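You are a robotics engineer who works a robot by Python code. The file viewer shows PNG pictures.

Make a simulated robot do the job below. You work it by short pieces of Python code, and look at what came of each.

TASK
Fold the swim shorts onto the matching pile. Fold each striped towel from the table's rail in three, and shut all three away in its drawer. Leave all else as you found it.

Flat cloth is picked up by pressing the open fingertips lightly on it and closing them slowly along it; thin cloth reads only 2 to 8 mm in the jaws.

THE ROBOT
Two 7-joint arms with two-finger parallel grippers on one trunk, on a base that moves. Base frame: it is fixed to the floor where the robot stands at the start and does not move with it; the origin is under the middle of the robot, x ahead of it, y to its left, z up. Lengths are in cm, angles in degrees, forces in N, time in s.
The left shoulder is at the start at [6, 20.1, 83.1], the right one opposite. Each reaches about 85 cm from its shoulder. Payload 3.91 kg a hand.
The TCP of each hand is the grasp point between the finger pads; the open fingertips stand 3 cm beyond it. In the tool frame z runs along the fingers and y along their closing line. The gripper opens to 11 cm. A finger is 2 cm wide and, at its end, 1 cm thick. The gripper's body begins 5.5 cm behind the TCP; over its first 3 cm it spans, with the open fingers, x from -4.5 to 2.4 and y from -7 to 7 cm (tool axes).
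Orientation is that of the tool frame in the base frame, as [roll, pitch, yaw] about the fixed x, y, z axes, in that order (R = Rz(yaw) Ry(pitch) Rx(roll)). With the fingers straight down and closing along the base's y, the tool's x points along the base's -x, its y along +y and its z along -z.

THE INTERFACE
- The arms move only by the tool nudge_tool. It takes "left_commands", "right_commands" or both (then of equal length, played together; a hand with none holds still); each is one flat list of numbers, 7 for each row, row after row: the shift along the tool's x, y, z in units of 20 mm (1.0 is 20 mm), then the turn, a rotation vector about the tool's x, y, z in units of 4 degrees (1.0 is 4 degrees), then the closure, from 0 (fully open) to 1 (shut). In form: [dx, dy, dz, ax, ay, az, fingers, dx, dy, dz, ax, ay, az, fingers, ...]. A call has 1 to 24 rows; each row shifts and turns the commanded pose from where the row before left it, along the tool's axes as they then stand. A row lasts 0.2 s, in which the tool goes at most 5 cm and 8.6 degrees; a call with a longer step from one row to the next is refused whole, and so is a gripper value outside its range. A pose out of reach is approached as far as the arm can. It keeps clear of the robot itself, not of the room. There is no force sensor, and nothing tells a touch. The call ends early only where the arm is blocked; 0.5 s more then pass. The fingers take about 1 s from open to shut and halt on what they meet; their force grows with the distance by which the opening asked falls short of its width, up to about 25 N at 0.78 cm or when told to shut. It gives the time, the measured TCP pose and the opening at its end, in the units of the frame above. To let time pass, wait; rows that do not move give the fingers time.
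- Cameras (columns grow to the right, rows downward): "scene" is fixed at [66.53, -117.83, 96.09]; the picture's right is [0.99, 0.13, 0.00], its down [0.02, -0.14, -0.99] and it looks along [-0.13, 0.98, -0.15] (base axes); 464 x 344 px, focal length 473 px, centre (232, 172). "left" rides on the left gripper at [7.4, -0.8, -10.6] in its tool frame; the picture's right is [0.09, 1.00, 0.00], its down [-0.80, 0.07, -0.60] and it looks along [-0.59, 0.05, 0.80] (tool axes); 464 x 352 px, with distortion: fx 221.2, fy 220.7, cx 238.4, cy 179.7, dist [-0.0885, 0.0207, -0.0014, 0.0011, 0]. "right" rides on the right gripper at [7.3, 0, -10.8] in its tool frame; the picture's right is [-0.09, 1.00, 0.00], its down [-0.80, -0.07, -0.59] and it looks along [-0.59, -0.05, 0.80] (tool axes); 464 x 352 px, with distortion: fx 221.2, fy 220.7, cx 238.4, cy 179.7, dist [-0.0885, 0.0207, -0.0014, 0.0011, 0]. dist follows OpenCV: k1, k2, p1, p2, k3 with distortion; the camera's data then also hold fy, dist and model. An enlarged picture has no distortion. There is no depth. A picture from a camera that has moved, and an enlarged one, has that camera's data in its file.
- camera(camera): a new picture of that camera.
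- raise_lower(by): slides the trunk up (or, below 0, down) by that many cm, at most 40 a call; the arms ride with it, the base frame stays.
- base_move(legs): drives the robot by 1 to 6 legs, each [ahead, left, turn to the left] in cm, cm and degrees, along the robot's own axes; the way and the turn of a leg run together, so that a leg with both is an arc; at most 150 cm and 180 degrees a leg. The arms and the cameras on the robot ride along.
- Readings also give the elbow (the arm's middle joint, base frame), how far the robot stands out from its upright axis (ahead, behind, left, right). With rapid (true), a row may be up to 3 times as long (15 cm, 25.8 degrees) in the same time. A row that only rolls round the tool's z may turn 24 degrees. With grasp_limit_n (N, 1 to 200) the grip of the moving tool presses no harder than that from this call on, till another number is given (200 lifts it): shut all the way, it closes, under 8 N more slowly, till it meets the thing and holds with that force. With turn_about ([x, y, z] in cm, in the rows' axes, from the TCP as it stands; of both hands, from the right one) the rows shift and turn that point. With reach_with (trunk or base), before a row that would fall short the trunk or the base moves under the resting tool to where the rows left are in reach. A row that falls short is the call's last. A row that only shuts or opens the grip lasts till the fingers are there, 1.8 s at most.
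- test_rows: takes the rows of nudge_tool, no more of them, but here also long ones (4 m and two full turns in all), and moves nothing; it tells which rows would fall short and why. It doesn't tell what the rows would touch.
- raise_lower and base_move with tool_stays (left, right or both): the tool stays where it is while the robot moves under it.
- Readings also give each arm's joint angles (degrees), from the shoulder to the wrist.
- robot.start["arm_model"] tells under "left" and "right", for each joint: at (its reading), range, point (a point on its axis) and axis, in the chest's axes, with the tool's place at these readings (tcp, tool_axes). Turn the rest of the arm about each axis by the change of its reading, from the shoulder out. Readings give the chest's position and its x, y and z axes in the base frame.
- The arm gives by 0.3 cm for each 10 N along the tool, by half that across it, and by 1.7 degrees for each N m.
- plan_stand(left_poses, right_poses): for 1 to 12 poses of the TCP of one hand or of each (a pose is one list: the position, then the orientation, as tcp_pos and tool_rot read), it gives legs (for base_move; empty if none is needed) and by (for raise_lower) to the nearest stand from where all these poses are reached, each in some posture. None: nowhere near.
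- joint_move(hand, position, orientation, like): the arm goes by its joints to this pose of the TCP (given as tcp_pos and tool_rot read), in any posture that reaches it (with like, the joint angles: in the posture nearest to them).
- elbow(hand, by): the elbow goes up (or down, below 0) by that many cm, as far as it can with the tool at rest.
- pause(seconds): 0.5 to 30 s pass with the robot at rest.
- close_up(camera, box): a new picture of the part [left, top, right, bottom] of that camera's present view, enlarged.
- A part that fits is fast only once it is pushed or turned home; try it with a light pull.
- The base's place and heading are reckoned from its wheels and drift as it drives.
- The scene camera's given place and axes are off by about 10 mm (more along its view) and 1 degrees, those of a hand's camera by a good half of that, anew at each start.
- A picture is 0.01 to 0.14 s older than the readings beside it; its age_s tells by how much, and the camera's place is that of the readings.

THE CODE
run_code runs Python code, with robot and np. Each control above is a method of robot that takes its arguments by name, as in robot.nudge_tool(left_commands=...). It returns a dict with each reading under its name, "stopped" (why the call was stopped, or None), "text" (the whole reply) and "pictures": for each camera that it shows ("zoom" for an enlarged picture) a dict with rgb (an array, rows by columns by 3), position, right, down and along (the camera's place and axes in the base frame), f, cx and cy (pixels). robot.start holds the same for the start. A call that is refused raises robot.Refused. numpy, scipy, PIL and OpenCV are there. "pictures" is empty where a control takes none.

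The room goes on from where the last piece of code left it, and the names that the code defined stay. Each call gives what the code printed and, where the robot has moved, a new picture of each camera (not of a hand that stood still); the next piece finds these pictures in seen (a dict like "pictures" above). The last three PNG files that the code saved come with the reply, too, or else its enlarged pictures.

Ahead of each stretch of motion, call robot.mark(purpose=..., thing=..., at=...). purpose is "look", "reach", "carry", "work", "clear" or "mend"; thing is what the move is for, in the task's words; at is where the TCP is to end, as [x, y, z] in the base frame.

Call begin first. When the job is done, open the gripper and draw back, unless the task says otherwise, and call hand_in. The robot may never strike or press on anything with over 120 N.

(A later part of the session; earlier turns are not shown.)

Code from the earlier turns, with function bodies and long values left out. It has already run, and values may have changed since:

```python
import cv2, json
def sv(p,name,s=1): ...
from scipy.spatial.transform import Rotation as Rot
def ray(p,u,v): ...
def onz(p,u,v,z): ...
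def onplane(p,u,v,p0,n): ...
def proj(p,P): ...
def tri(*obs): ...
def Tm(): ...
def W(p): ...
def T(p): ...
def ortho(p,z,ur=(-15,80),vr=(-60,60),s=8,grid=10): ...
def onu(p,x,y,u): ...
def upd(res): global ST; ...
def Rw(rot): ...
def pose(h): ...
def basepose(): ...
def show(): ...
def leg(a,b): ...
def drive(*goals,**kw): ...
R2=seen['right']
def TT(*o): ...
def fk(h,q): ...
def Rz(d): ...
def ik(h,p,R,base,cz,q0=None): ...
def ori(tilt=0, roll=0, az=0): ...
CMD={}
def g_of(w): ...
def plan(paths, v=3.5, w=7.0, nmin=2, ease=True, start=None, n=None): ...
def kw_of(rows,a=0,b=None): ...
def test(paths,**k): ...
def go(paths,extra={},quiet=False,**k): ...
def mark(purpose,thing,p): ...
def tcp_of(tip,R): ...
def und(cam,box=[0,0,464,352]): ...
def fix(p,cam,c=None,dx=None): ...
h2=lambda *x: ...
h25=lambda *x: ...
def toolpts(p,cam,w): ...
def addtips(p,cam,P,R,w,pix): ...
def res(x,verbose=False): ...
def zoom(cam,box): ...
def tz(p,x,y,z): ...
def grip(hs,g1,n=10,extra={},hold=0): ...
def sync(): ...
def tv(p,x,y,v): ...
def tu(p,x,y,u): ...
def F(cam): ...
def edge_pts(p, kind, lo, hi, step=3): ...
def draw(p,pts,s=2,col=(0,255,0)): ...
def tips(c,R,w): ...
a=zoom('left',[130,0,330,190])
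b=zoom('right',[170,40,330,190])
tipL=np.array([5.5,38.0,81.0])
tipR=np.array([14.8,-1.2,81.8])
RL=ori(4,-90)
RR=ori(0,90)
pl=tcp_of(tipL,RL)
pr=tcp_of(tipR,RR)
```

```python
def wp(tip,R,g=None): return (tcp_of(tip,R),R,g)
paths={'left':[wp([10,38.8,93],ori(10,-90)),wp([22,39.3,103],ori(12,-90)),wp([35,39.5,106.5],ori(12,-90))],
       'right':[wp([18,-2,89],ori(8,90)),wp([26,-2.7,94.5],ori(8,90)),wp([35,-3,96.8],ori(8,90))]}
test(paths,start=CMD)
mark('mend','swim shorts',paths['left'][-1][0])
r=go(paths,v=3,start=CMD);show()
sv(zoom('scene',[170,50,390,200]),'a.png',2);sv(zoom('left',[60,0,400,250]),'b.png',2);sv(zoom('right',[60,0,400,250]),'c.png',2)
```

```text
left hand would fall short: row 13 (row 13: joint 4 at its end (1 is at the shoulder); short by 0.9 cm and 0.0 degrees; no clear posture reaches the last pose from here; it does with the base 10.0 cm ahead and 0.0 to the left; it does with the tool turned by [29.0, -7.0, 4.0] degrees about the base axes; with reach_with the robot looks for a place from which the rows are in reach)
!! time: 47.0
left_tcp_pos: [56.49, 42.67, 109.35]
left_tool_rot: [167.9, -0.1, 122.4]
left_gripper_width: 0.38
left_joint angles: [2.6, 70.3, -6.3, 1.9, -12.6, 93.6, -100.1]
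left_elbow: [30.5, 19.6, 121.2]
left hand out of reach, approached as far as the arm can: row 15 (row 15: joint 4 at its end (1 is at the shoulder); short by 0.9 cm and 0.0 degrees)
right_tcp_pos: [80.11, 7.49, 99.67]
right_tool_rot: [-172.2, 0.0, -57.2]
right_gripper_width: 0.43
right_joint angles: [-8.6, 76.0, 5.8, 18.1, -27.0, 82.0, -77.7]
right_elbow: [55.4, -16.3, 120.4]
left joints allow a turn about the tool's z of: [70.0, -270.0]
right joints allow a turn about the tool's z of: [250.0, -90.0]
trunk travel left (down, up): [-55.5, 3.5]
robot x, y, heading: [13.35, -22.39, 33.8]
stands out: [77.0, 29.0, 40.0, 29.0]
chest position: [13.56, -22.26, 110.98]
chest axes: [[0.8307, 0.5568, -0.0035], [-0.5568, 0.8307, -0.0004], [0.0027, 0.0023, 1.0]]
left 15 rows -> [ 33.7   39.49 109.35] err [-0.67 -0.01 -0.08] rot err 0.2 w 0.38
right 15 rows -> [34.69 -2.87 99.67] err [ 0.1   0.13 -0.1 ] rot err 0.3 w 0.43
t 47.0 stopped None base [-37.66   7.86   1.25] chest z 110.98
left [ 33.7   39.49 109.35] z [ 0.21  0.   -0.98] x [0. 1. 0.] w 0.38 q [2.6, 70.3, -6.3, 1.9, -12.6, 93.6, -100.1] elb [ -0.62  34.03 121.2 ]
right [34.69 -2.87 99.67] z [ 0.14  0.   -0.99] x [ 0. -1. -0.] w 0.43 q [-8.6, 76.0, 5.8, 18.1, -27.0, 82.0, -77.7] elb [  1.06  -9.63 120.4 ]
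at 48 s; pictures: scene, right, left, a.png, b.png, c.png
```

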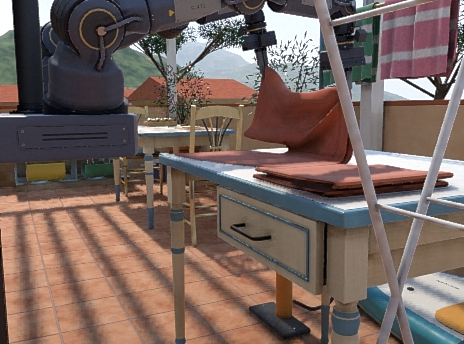

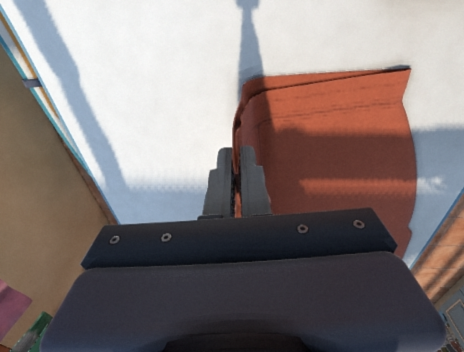

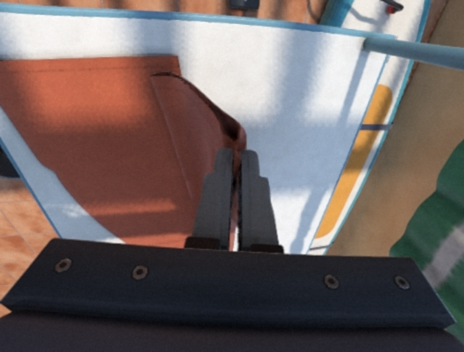

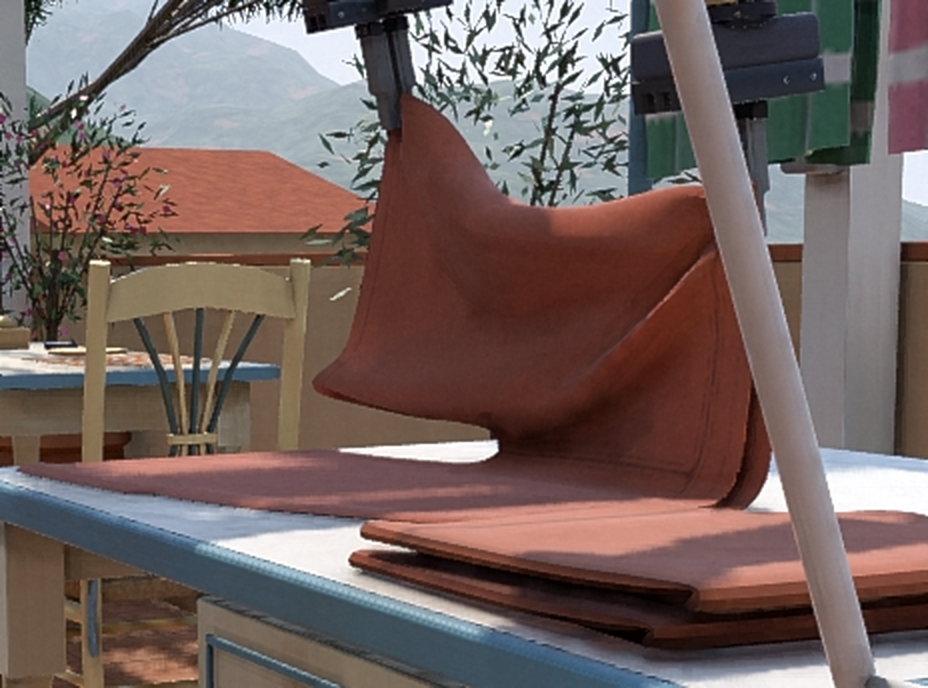

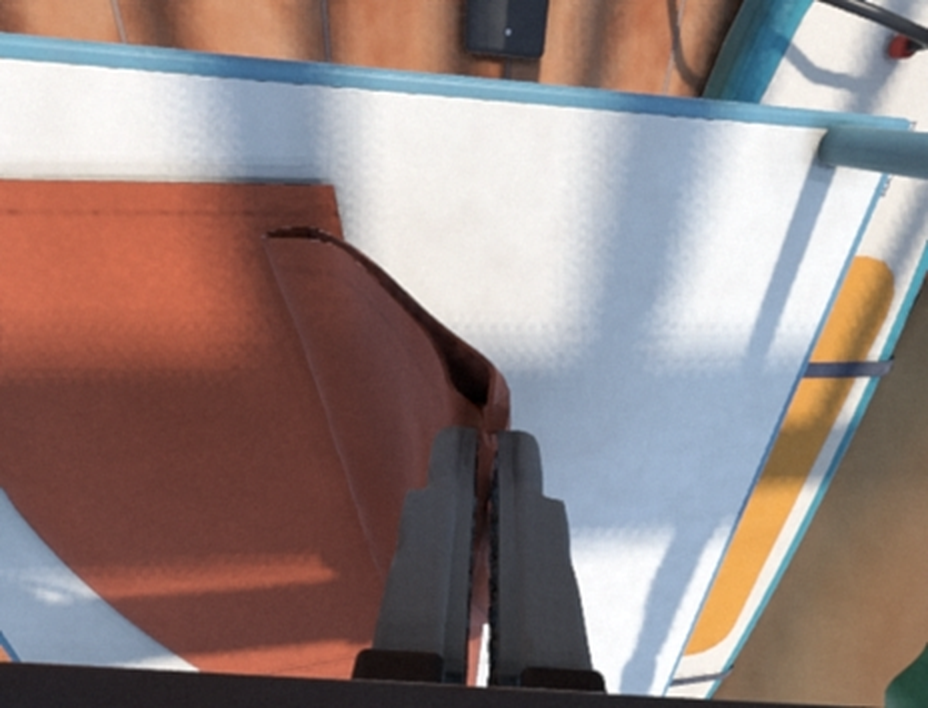

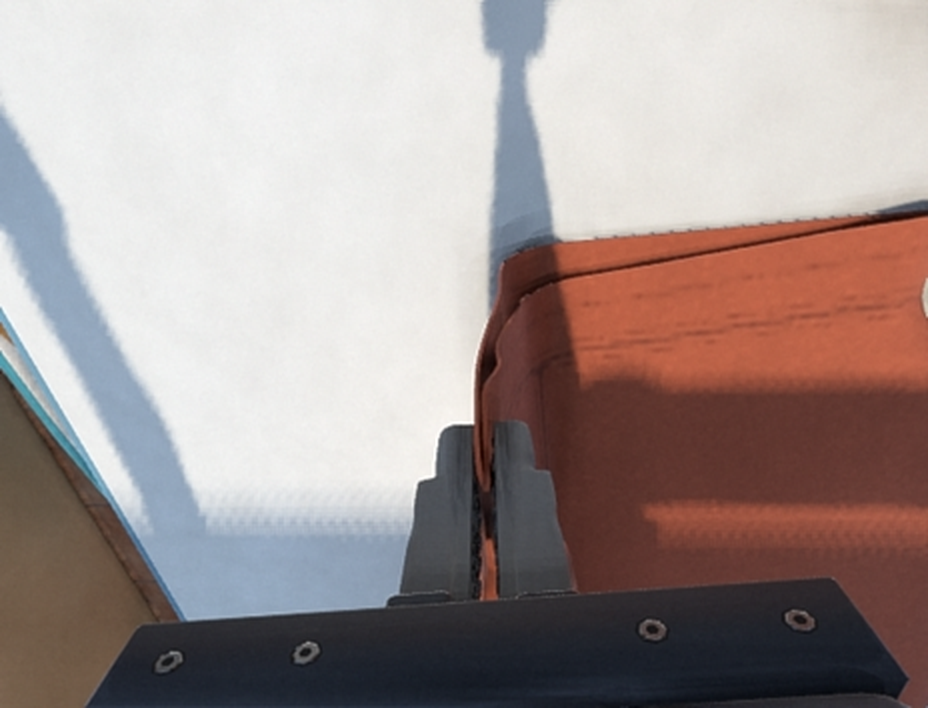

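```python
za_=zoom('scene',[170,50,390,200]);zb_=zoom('left',[60,0,400,250])
print('lip',TT((za_,313/2,383/2),(zb_,266/2,235/2)),'lower inner hem',tz(zb_,332/2,186/2,80.1),'crotch',tv(za_,497/2,452/2,24))
zc_=zoom('right',[60,0,464,250]);print('waist corner',tz(F('right'),409,67,80.5),tz(F('right'),244,84,80.5))
sv(zoom('scene',[245,60,365,150]),'a.png',2)
sv(ortho(F('left'),80.1,ur=(-5,50),vr=(0,52),s=12,grid=5),'b.png')
```

```text
lip (array([27.03, 40.16, 84.62]), [0.12, 0.12]) lower inner hem [30.39 42.03 80.1 ] crotch [34.41 24.   80.28]
waist corner [15.87 -6.01 80.5 ] [36.   -4.64 80.5 ]
at 48 s; pictures: a.png, b.png
```

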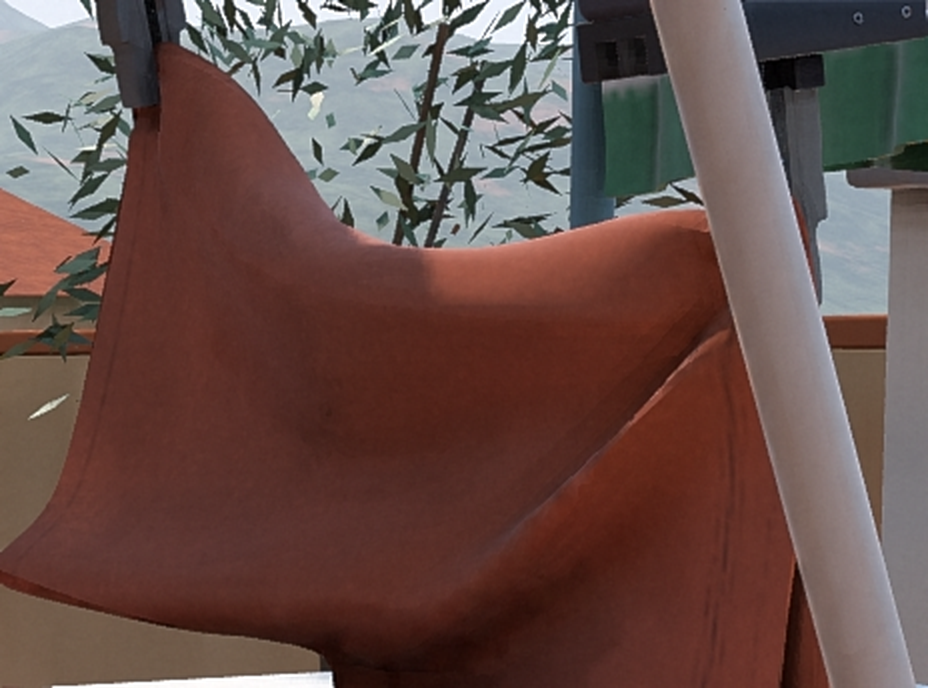

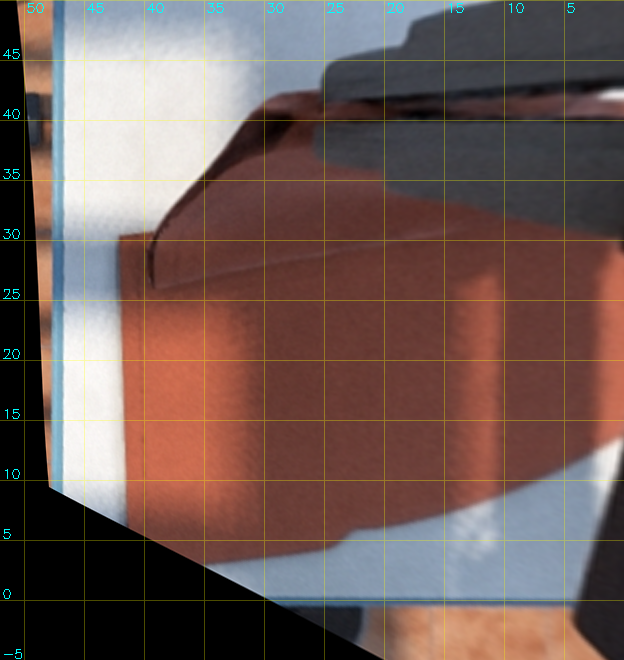

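```python
CMD['left']=pose('left')
paths={'left':[wp([39,40,106.5],ori(55,-90)),wp([41.5,40,103],ori(100,-90))],
       'right':[wp([36.5,-3.5,96.3],ori(50,90)),wp([35.5,-3.8,95],ori(98,90))]}
test(paths,start=CMD)
```

```text
every row is in reach
at 48 s; pictures: scene
```

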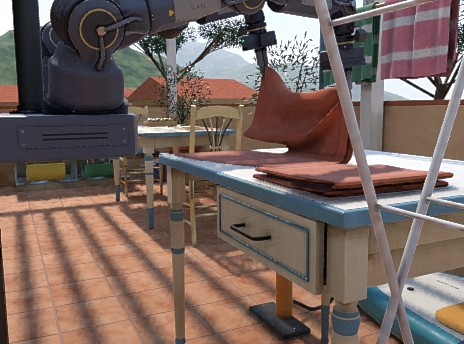

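```python
mark('mend','swim shorts',paths['left'][-1][0])
r=go(paths,start=CMD);show()
sv(zoom('scene',[190,60,390,200]),'a.png',2);sv(zoom('left',[60,0,400,250]),'b.png',2);sv(zoom('right',[60,0,400,250]),'c.png',2)
```

```text
left 14 rows -> [ 38.31  39.99 102.47] err [-0.24 -0.01 -0.01] rot err 0.3 w 0.38
right 14 rows -> [32.43 -3.66 94.47] err [-0.09  0.14 -0.11] rot err 0.5 w 0.43
t 50.9 stopped None base [-37.66   7.86   1.25] chest z 111.31
left [ 38.31  39.99 102.47] z [ 0.99 -0.    0.17] x [ 0.  1. -0.] w 0.38 q [20.9, 64.8, 9.0, 71.1, -28.1, -55.3, -98.6] elb [ -4.03  43.92 121.1 ]
right [32.43 -3.66 94.47] z [0.99 0.01 0.14] x [ 0.01 -1.    0.01] w 0.43 q [-43.4, 109.4, -72.8, 84.5, 42.6, -54.8, -49.2] elb [ -8.74  12.76 108.3 ]
at 52 s; pictures: scene, right, left, a.png, b.png, c.png
```

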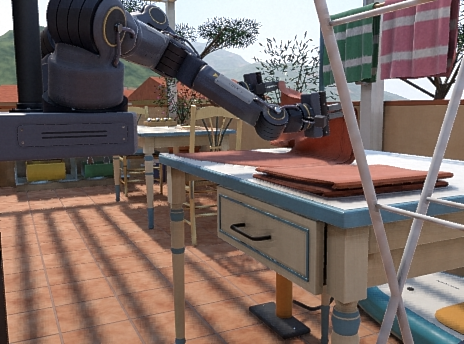

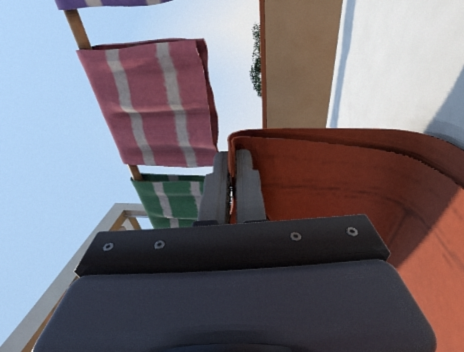

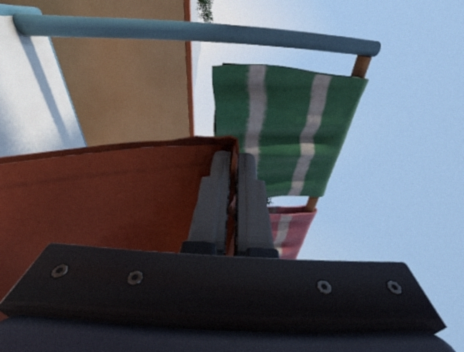

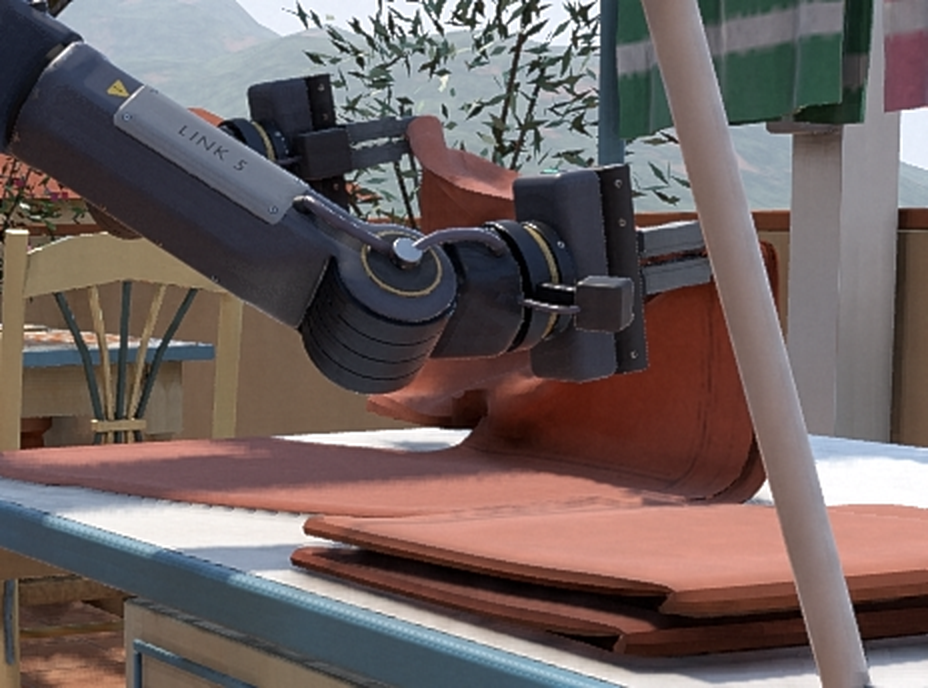

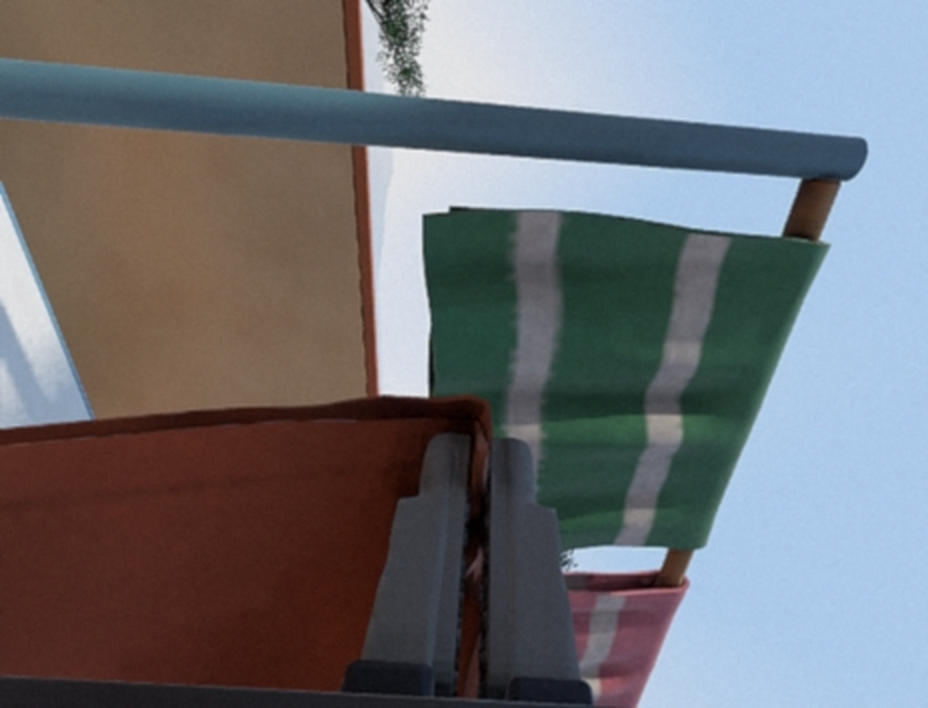

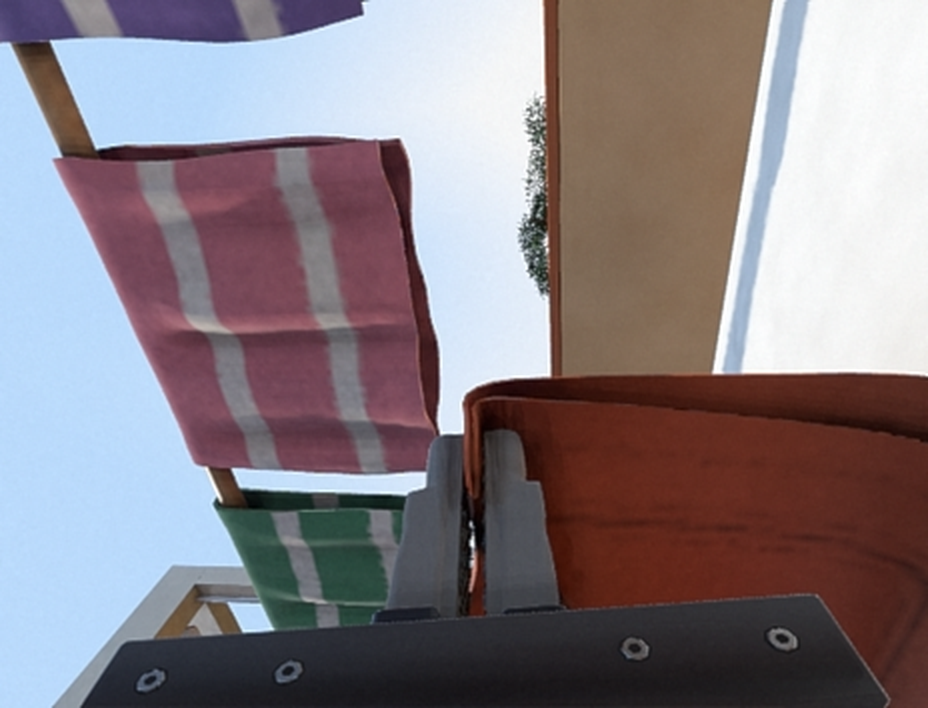

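```python
TW_L=zoom('left',[150,10,420,290]);TW_R=zoom('right',[40,0,260,250]);TW_Lf=F('left');TW_Rf=F('right')
CMD['left']=pose('left')
paths={'left':[wp([38.5,40,99.3],ori(97,-90)),wp([22,40,95.5],ori(85,-90)),wp([9.5,40,89],ori(70,-90)),wp([4.6,40,82.3],ori(60,-90))],
       'right':[wp([33.5,-3.8,94.5],ori(95,90)),wp([26,-3.8,92.5],ori(84,90)),wp([20,-3.8,88.5],ori(68,90)),wp([17.4,-3.8,83.2],ori(55,90))]}
test(paths,v=2.5,start=CMD)
mark('mend','swim shorts',paths['left'][-1][0])
r=go(paths,v=2.5,start=CMD);show()
sv(zoom('scene',[150,100,370,220]),'a.png',2);sv(zoom('left',[60,0,400,250]),'b.png',2);sv(zoom('right',[60,0,400,250]),'c.png',2)
```

```text
every row is in reach
left 19 rows -> [ 2.09 39.85 83.54] err [ 0.09 -0.15 -0.26] rot err 0.4 w 0.35
right 19 rows -> [14.96 -3.84 84.89] err [ 0.02 -0.04 -0.03] rot err 0.3 w 0.43
t 56.3 stopped None base [-37.66   7.86   1.25] chest z 111.1
left [ 2.09 39.85 83.54] z [ 0.87  0.   -0.49] x [-0.  1.  0.] w 0.35 q [37.7, 57.5, -7.3, 132.1, -32.2, -73.3, -112.7] elb [-10.2   51.18 122.2 ]
right [14.96 -3.84 84.89] z [ 0.82  0.   -0.57] x [ 0. -1.  0.] w 0.43 q [-52.2, 88.4, -52.9, 117.7, 2.9, -46.4, -41.0] elb [-11.18  13.01 121.2 ]
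at 56 s; pictures: scene, right, left, a.png, b.png, c.png
```

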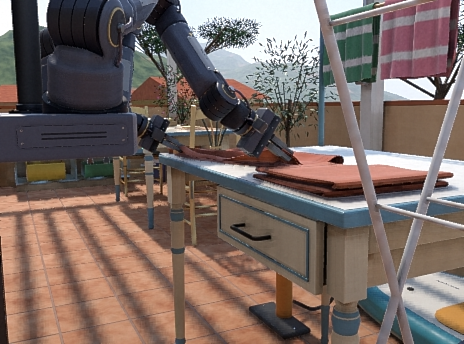

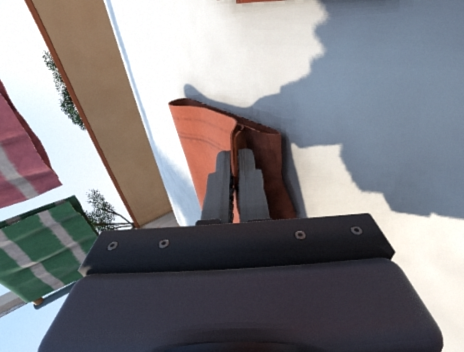

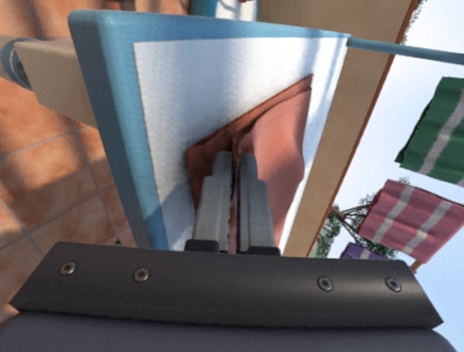

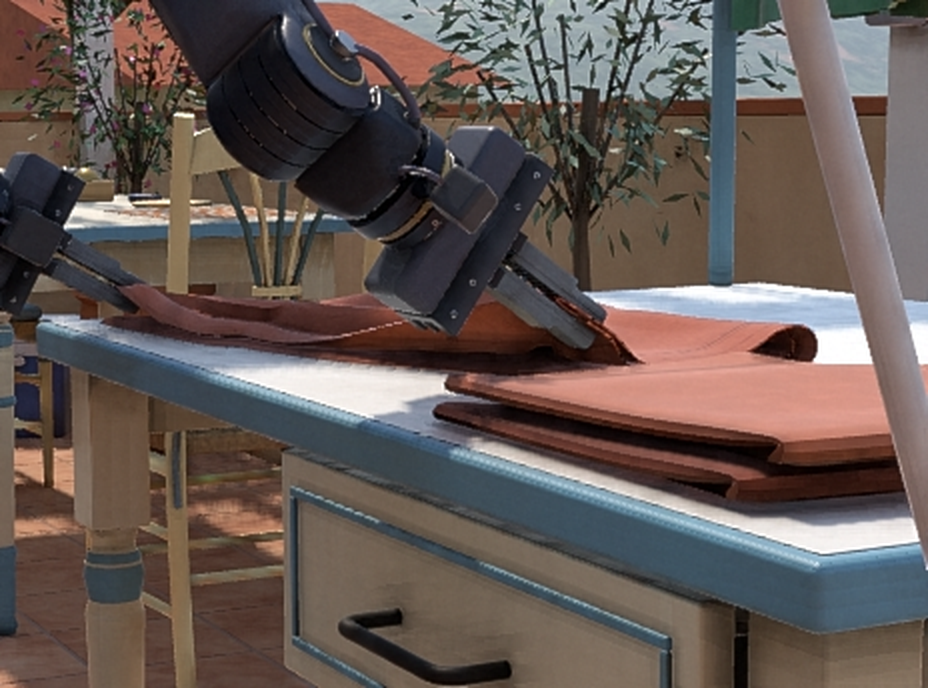

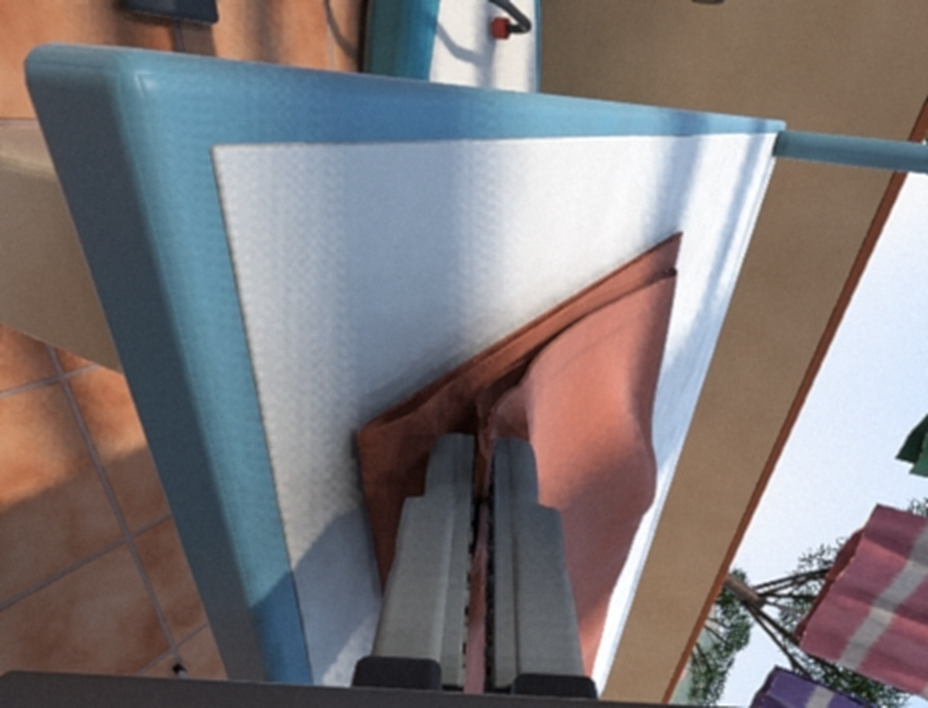

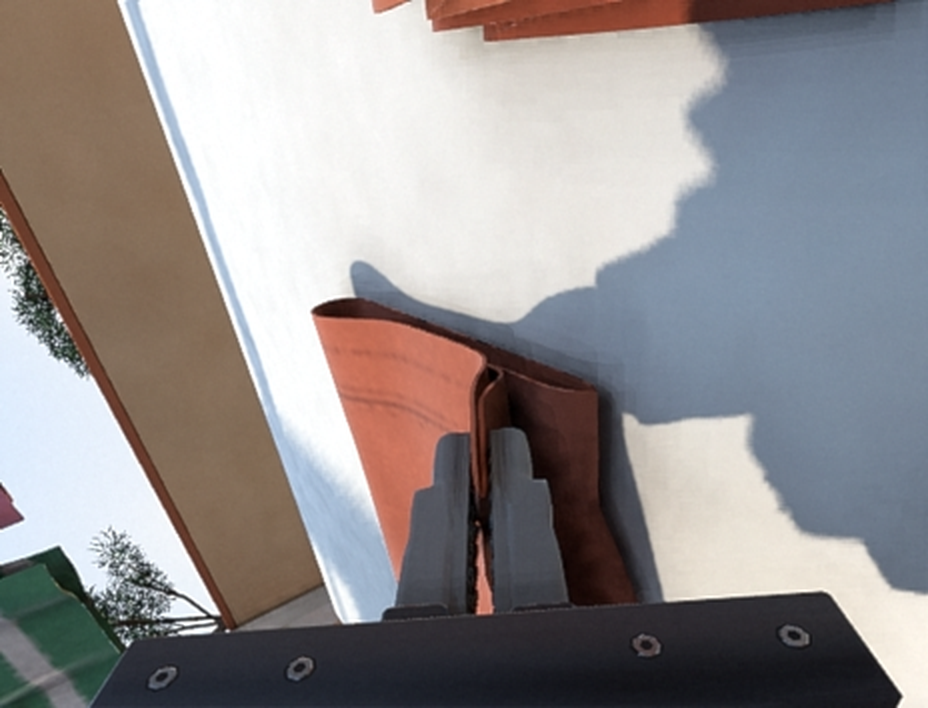

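```python
mark('clear','swim shorts',[8,25,104])
r=grip(['left','right'],g_of(2.0),n=3)
paths={'left':[wp([0.3,40,83.6],ori(60,-90)),wp([0,38,91],ori(42,-70),0.6),wp([9,24,103],ori(0,0),0.4)],
       'right':[wp([13,-3.8,85],ori(55,90)),wp([10,-4,92],ori(38,70),0.6),wp([9,-8,101],ori(0,0),0.4)]}
test(paths,v=3.5,start=CMD)
r=go(paths,v=[2,3.5,4],start=CMD);show()
L7=F('left');R7=F('right')
zl7=zoom('left',[20,0,400,250]);zr7=zoom('right',[100,0,464,250])
sv(np.concatenate([ortho(zl7,80.8,ur=(-5,42),vr=(-20,52),s=12,grid=5),ortho(zr7,80.8,ur=(-5,42),vr=(-20,52),s=12,grid=5)],0),'a.png')
sv(zoom('scene',[150,100,370,220]),'b.png',2)
```

```text
left [ 2.11 39.87 83.56] w 1.94 t 66.8 None
right [15.01 -3.8  84.91] w 2.02 t 66.8 None
every row is in reach
left 19 rows -> [  9.02  23.8  105.83] err [ 0.02 -0.2  -0.17] rot err 0.6 w 6.86
right 19 rows -> [  9.06  -8.02 104.03] err [ 0.06 -0.02  0.03] rot err 0.2 w 6.64
t 71.4 stopped None base [-37.66   7.86   1.25] chest z 111.01
left [  9.02  23.8  105.83] z [ 0.01 -0.   -1.  ] x [-1.   -0.01 -0.01] w 6.86 q [-10.8, 28.2, 4.2, 95.0, 156.2, -63.8, -154.4] elb [-16.71  35.76 140.  ]
right [  9.06  -8.02 104.03] z [-0. -0. -1.] x [-1. -0.  0.] w 6.64 q [-49.1, 39.3, -55.4, 98.0, 13.4, 58.1, -5.2] elb [-17.5   -5.61 141.1 ]
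at 71 s; pictures: scene, right, left, a.png, b.png
```

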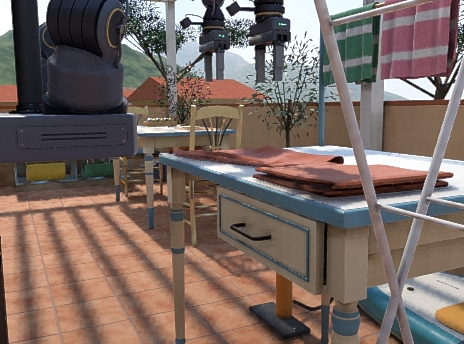

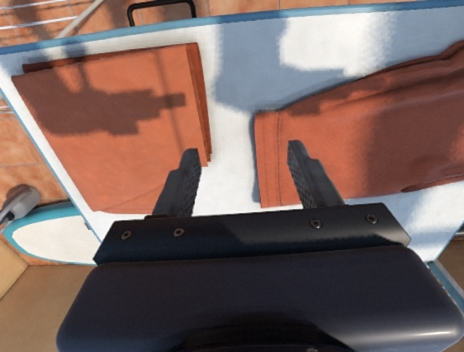

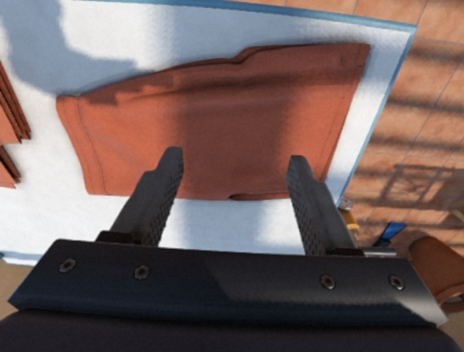

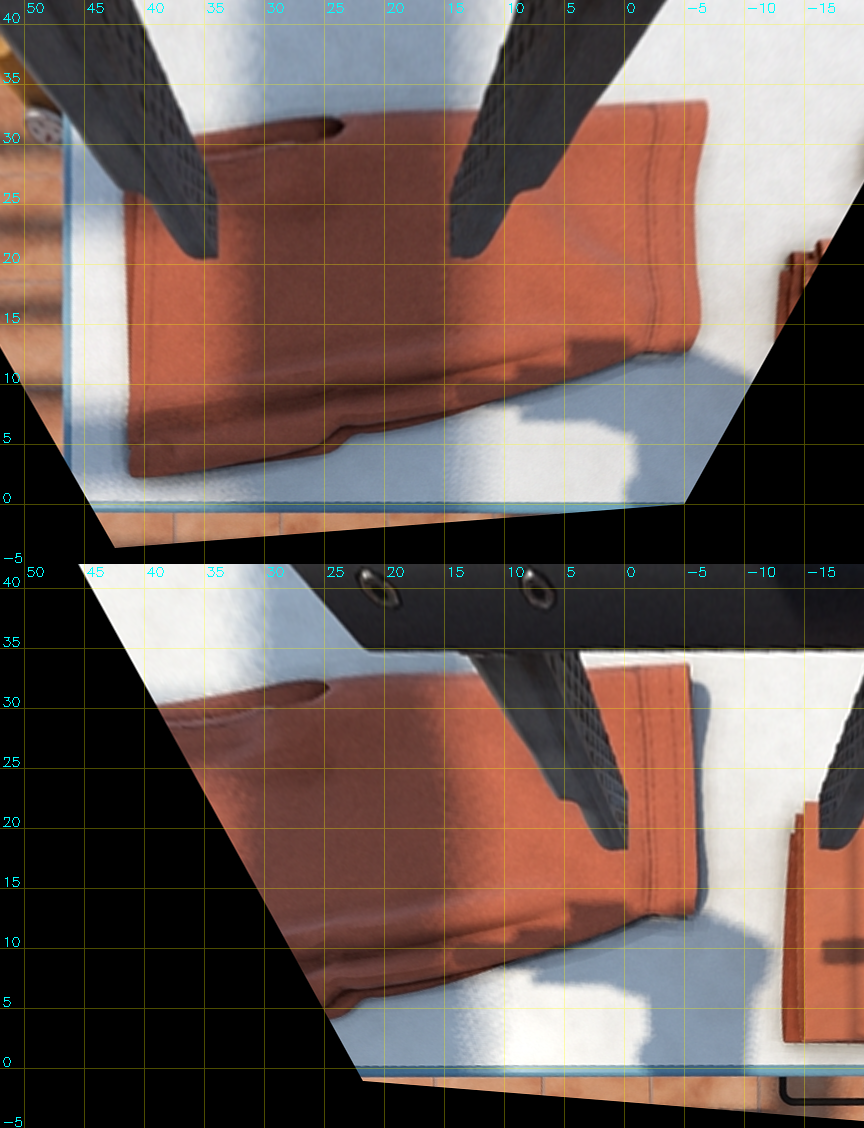

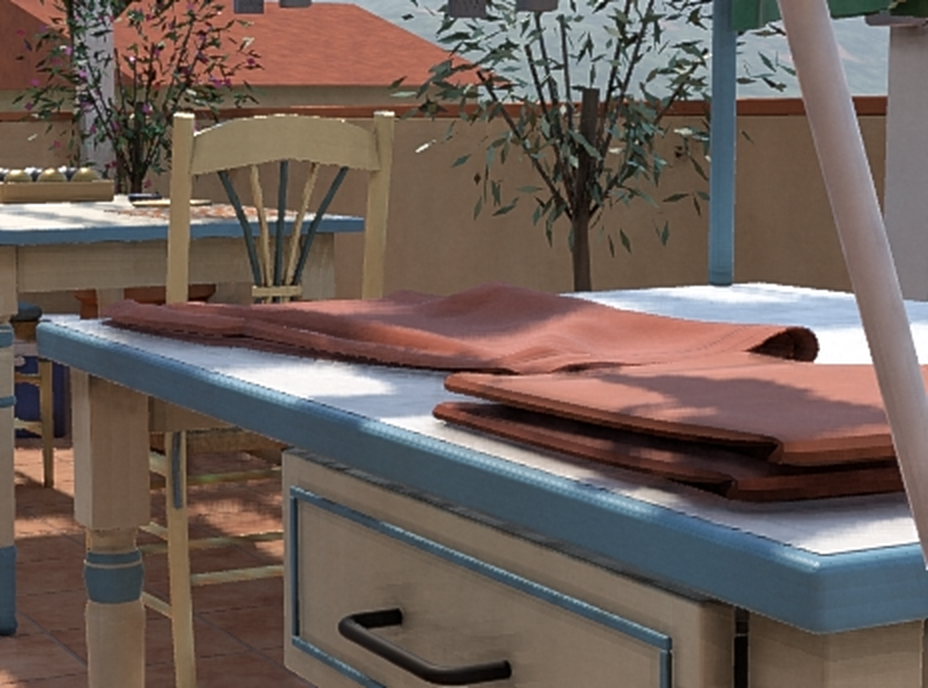

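```python
S=F('scene');R2f=fix(R2,'right');R7=F('right')
def line3d(p,a,b,q,c,d):
    o1,d1=ray(p,*a);_,d2=ray(p,*b);n1=np.cross(d1,d2);o2,e1=ray(q,*c);_,e2=ray(q,*d);n2=np.cross(e1,e2)
    def at(z): return T(np.linalg.solve(np.array([n1,n2,[0,0,1]]),[n1@o1,n2@o2,z]))
    return [at(z) for z in(0,50,80,100,120,135)]
print('pole leaning away',line3d(S,(463,84),(380,340),R2f,(153,0),(0,275)))
for v in(-53,-56): print(v,[tv(S,x,y,v) for x,y in((320,0),(376,208),(403,338),(463,84),(380,340),(331,24))])
print(T([62.6,-66.4,0]))
zp2=zoom('right',[0,30,230,230]);sv(zp2,'a.png',2)
sv(ortho(R7,82.7,ur=(-10,42),vr=(-62,-5),s=14,grid=5),'b.png')
sv(R2f,'c.png',2)
```

```text
pole leaning away [array([-20.65, -53.85,   0.  ]), array([ -2.46, -53.93,  50.  ]), array([  8.45, -53.98,  80.  ]), array([ 15.72, -54.01, 100.  ]), array([ 22.99, -54.05, 120.  ]), array([ 28.45, -54.07, 135.  ])]
-53 [array([ -9.37, -53.  , 108.02]), array([  0.88, -53.  ,  81.25]), array([  7.31, -53.  ,  60.53]), array([ 16.34, -53.  ,  98.35]), array([  2.78, -53.  ,  61.25]), array([ -7.64, -53.  , 105.33])]
-56 [array([-11.49, -56.  , 107.3 ]), array([ -1.87, -56.  ,  82.15]), array([  4.17, -56.  ,  62.69]), array([ 12.66, -56.  ,  98.21]), array([ -0.09, -56.  ,  63.36]), array([ -9.87, -56.  , 104.77])]
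[-19.83 -55.73   0.  ]
at 71 s; pictures: a.png, b.png, c.png
```

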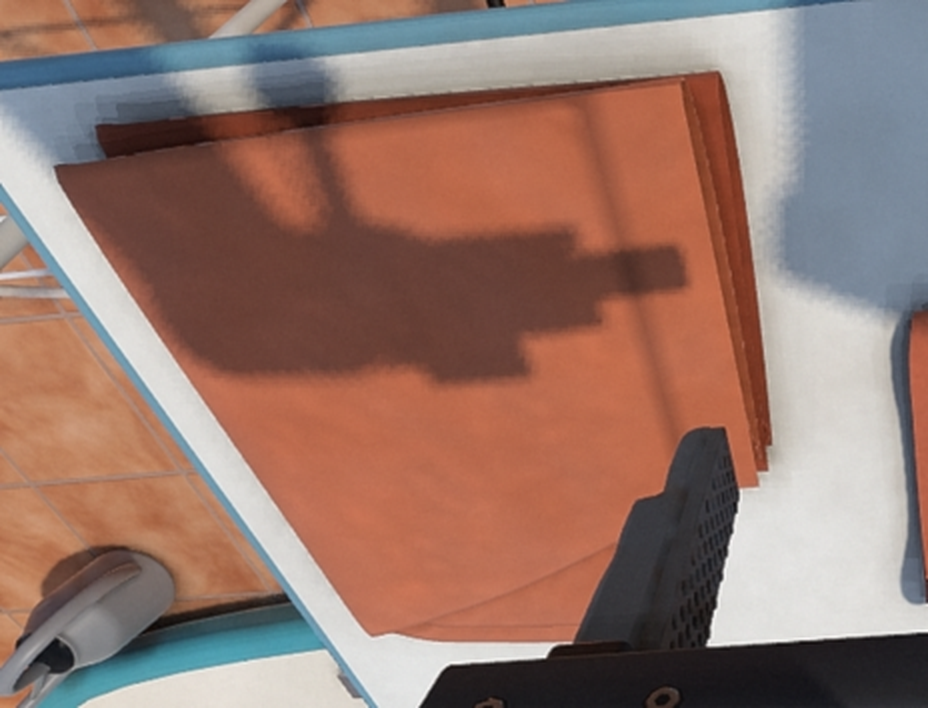

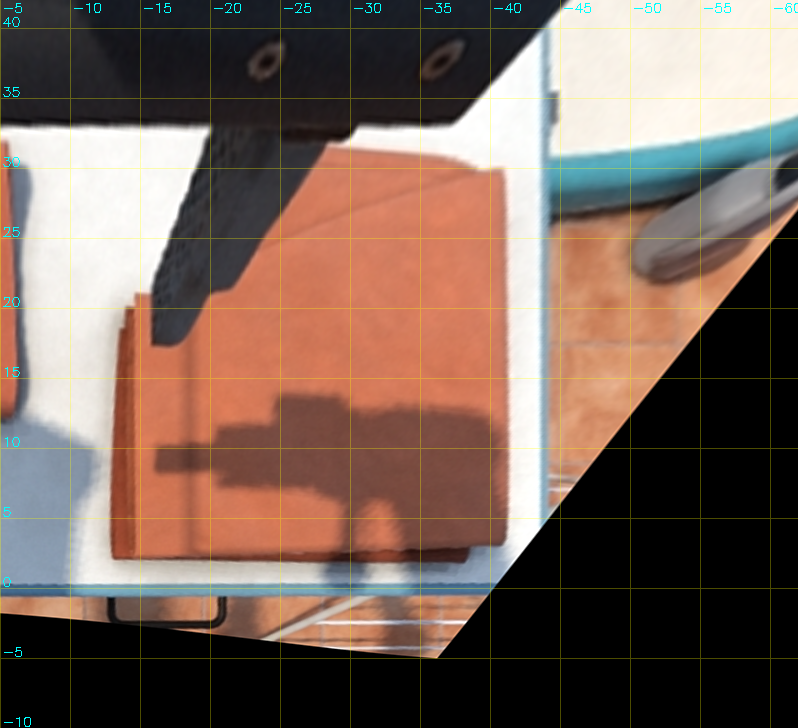

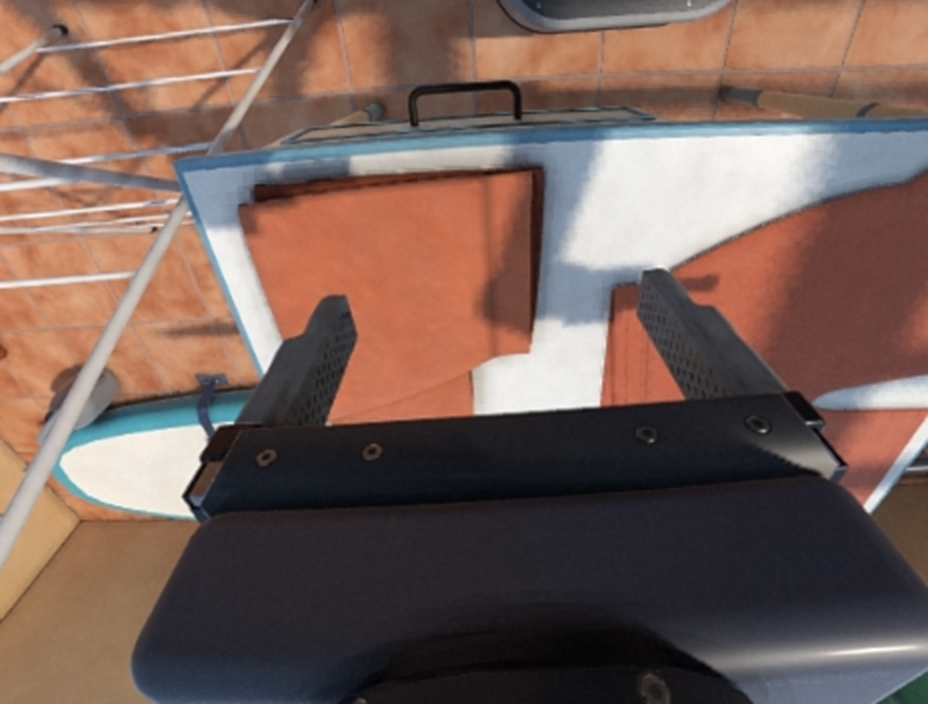

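```python
def ori2(fw,side,roll=0):
    # lean the fingers forward by fw, then turn about the u axis so that they point left (side>0) or right (side<0)
    return Rot.from_euler('x',side,degrees=True).as_matrix()@ori(fw,roll)
print(ori2(0,30)[:,2])
keys=[(-4,80.5,5),(-25,100,0),(-41,116,-10),(-41,108,-15),(-28,100,-40),(-17,85,-55)]
for b in([-24,-8,-35],[-26,-10,-40],[-22,-4,-45]):
    print(b)
    for h,u,fw,q in(('left',31,0,[0,60,0,70,0,45,0]),('right',17.8,15,[0,60,0,70,0,45,0])):
        for v,z,sd in keys:
            R=ori2(fw,sd);q,e,P=ik(h,tcp_of([u,v,z],R),R,b,114,q);print('  ',h,v,z,q.round(0),round(e,2),'elb',P[3].round(0),'wr',P[5].round(0))
```

```text
[ 0.    0.5  -0.87]
[-24, -8, -35]
   left -4 80.5 [  0.  54. -30. 101.   1.  24.  17.] 0.0 elb [ 19.  -5. 133.] wr [ 31.  -6. 104.]
   left -25 100 [-24.  46. -30.  80.   1.  59.  37.] 0.0 elb [ 10.  -9. 139.] wr [ 31. -25. 123.]
   left -41 116 [-27.  58. -24.  33.   7.  89.  48.] 0.0 elb [ 10. -14. 135.] wr [ 31. -37. 139.]
   left -41 108 [-26.  54. -23.  53.   9.  68.  44.] 0.0 elb [ 10. -13. 137.] wr [ 31. -35. 131.]
   left -28 100 [ 8. 35.  1. 98. 32. 30. -2.] 0.0 elb [ 15.   4. 139.] wr [ 31. -13. 118.]
   left -17 85 [ 57.  58.  29. 100.  38.  26. -46.] 0.0 elb [ 22.  20. 123.] wr [31.  2. 98.]
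   right -4 80.5 [-67.  82. -12.  82.   2.  18.  28.] 0.0 elb [ -4. -13. 129.] wr [ 12.  -6. 103.]
   right -25 100 [-53.  47. -18.  96.  -5.  36.   8.] 0.0 elb [-12. -27. 142.] wr [ 12. -25. 123.]
   right -41 116 [-47.  34. -25.  80. -13.  61.  -7.] 0.0 elb [-18. -32. 145.] wr [ 12. -37. 138.]
   right -41 108 [-49.  39. -28.  90. -17.  46.  -1.] 0.0 elb [-16. -31. 144.] wr [ 12. -35. 130.]
   right -28 100 [-80.  67. -39.  93. -25.  45.  30.] 0.0 elb [-12. -11. 137.] wr [ 12. -13. 117.]
   right -17 85 [-87. 100. -34.  67. -22.  60.  46.] 0.0 elb [-10.  -1. 120.] wr [12.  2. 98.]
[-26, -10, -40]
   left -4 80.5 [ 10.  51. -30. 101.   0.  24.  12.] 0.0 elb [ 19.  -6. 133.] wr [ 31.  -6. 104.]
   left -25 100 [-17.  41. -30.  83.  -1.  58.  35.] 0.0 elb [  9. -10. 140.] wr [ 31. -25. 123.]
   left -41 116 [-22.  50. -24.  42.   6.  86.  45.] 0.0 elb [  9. -15. 138.] wr [ 31. -37. 139.]
   left -41 108 [-20.  48. -23.  60.   8.  66.  41.] 0.0 elb [  9. -14. 138.] wr [ 31. -35. 131.]
   left -28 100 [15. 32. -3. 99. 37. 34. -9.] 0.0 elb [ 14.   1. 140.] wr [ 31. -13. 118.]
   left -17 85 [ 55.  52.  14.  98.  54.  38. -59.] 0.0 elb [ 21.  13. 126.] wr [31.  2. 98.]
   right -4 80.5 [-69.  87.  -9.  71.  -3.  25.  30.] 0.0 elb [ -7. -15. 127.] wr [ 12.  -6. 103.]
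   right -25 100 [-54.  53. -13.  87.  -8.  40.  11.] 0.0 elb [-14. -29. 141.] wr [ 12. -25. 123.]
   right -41 116 [-47.  41. -18.  72. -14.  64.  -5.] 0.0 elb [-19. -34. 144.] wr [ 12. -37. 138.]
   right -41 108 [-50.  46. -21.  82. -18.  50.   1.] 0.0 elb [-17. -32. 143.] wr [ 12. -35. 130.]
   right -28 100 [-78.  69. -32.  83. -28.  51.  31.] 0.0 elb [-13. -14. 136.] wr [ 12. -13. 117.]
   right -17 85 [-86. 103. -29.  55. -26.  68.  45.] 0.0 elb [-11.  -5. 118.] wr [12.  2. 98.]
[-22, -4, -45]
   left -4 80.5 [  4.  51. -32. 109.   5.  19.  16.] 0.0 elb [ 21.  -6. 134.] wr [ 31.  -6. 104.]
   left -25 100 [-23.  42. -34.  86.   2.  56.  40.] 0.0 elb [ 11.  -8. 141.] wr [ 31. -25. 123.]
   left -41 116 [-25.  51. -29.  42.   9.  85.  50.] 0.0 elb [ 11. -13. 138.] wr [ 31. -37. 139.]
   left -41 108 [-24.  49. -28.  60.  11.  65.  46.] 0.0 elb [ 11. -12. 138.] wr [ 31. -35. 131.]
   left -28 100 [ 12.  30.  -1. 105.  39.  26.  -6.] 0.01 elb [ 17.   4. 140.] wr [ 31. -13. 118.]
   left -17 85 [ 72.  58.  37. 108.  40.  18. -52.] 0.0 elb [ 25.  22. 122.] wr [31.  2. 98.]
   right -4 80.5 [-69.  81.  -9.  85.  -0.  17.  22.] 0.0 elb [ -4. -12. 129.] wr [ 12.  -6. 103.]
   right -25 100 [-52.  49. -14.  93.  -6.  37.   1.] 0.0 elb [-13. -25. 142.] wr [ 12. -25. 123.]
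   right -41 116 [-45.  39. -19.  73. -12.  63. -14.] 0.0 elb [-18. -29. 144.] wr [ 12. -37. 138.]
   right -41 108 [-47.  43. -22.  84. -17.  47.  -8.] 0.0 elb [-16. -28. 143.] wr [ 12. -35. 130.]
   right -28 100 [-82.  67. -39.  93. -26.  40.  25.] 0.0 elb [-12.  -8. 137.] wr [ 12. -13. 117.]
   right -17 85 [-94. 100. -34.  73. -23.  53.  45.] 0.0 elb [-10.   3. 120.] wr [12.  2. 98.]
at 71 s; pictures: none, as the robot has not moved
```

```python
def eul(R): return [round(float(x),2) for x in Rot.from_matrix(Tm()@R).as_euler('xyz',degrees=True)]
def jmove(h,p,R,like=None):
    kw=dict(hand=h,position=[round(float(x),2) for x in W(p)],orientation=eul(R))
    if like is not None: kw['like']=[float(x) for x in like]
    res=upd(robot.joint_move(**kw));CMD[h]=pose(h);return res
p=[22,14,102];q,e,P=ik('left',p,ori(0,0),basepose(),111,[-15,40,-10,80,0,55,0]);print(q,e)
mark('reach','swim shorts',p)
r=jmove('left',p,ori(0,0),q);show()
```

```text
[-26.19  58.34 -16.39  56.71  -5.55  72.11  17.43] 0.0017706718985077917
t 76.3 stopped None base [-37.66   7.86   1.25] chest z 111.06
left [ 21.97  13.98 102.04] z [ 0.  0. -1.] x [-1.  0. -0.] w 6.56 q [-26.4, 57.6, -16.2, 57.8, -6.0, 71.6, 17.5] elb [ -6.58  23.01 132.5 ]
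right [  9.08  -8.06 104.02] z [-0. -0. -1.] x [-1. -0.  0.] w 6.64 q [-49.2, 39.3, -55.4, 98.1, 13.3, 58.0, -5.3] elb [-17.5   -5.61 141.2 ]
at 76 s; pictures: scene, left
```

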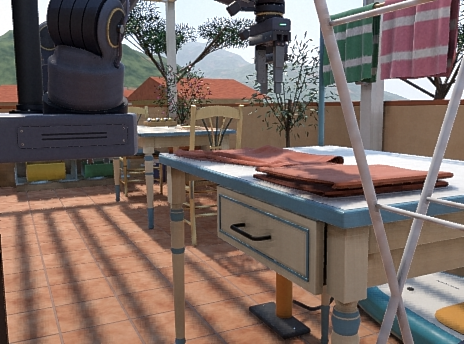

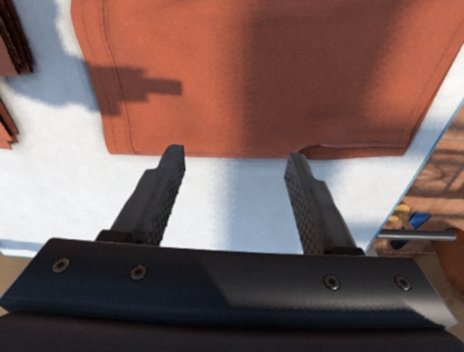

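```python
mark('reach','swim shorts',[22,14,105])
r=upd(robot.raise_lower(by=3))
r=drive([-24,-8,-35],tool_stays='both');print(r['text']);show();sync()
RLs=ori2(0,5);RRs=ori2(15,5)
paths={'left':[wp([29,2,95],RLs,0.42),wp([31,-4,89],RLs,g_of(6.5))],'right':[wp([13,-6,96],ori2(10,3),0.42),wp([17.8,-4,89],RRs,g_of(6.5))]}
test(paths,start=CMD)
```

```text
legs [[17.98, -11.4, -36.25]]
time: 82.9
left_tcp_pos: [59.17, 15.92, 105.0]
left_tool_rot: [180.0, 0.1, -145.9]
left_gripper_width: 6.56
left_joint angles: [1.0, -1.9, -42.7, 119.4, -20.8, 49.5, 2.8]
left_elbow: [38.7, 3.3, 145.8]
right_tcp_pos: [60.98, -9.59, 107.01]
right_tool_rot: [-179.9, -0.3, -145.6]
right_gripper_width: 6.64
right_joint angles: [-84.5, 53.9, -33.4, 88.7, 18.4, 62.5, 12.5]
right_elbow: [42.0, -29.9, 142.1]
trunk travel left (down, up): [-58.5, 0.5]
robot x, y, heading: [33.21, -28.27, -1.0]
stands out: [33.0, 29.0, 51.0, 29.0]
chest position: [33.56, -28.16, 114.06]
chest axes: [[0.9999, -0.0131, -0.0011], [0.0131, 0.9999, -0.0016], [0.0011, 0.0016, 1.0]]
t 82.9 stopped None base [-24.09  -7.78 -33.55] chest z 114.06
left [ 21.57  15.5  105.  ] z [ 0.  0. -1.] x [-1.   -0.03 -0.  ] w 6.56 q [1.0, -1.9, -42.7, 119.4, -20.8, 49.5, 2.8] elb [ -2.47  15.88 145.8 ]
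right [  9.37  -6.97 107.01] z [-0.01 -0.   -1.  ] x [-1.   -0.03  0.01] w 6.64 q [-84.5, 53.9, -33.4, 88.7, 18.4, 62.5, 12.5] elb [-17.56 -13.88 142.1 ]
every row is in reach
at 83 s; pictures: scene, right, left
```

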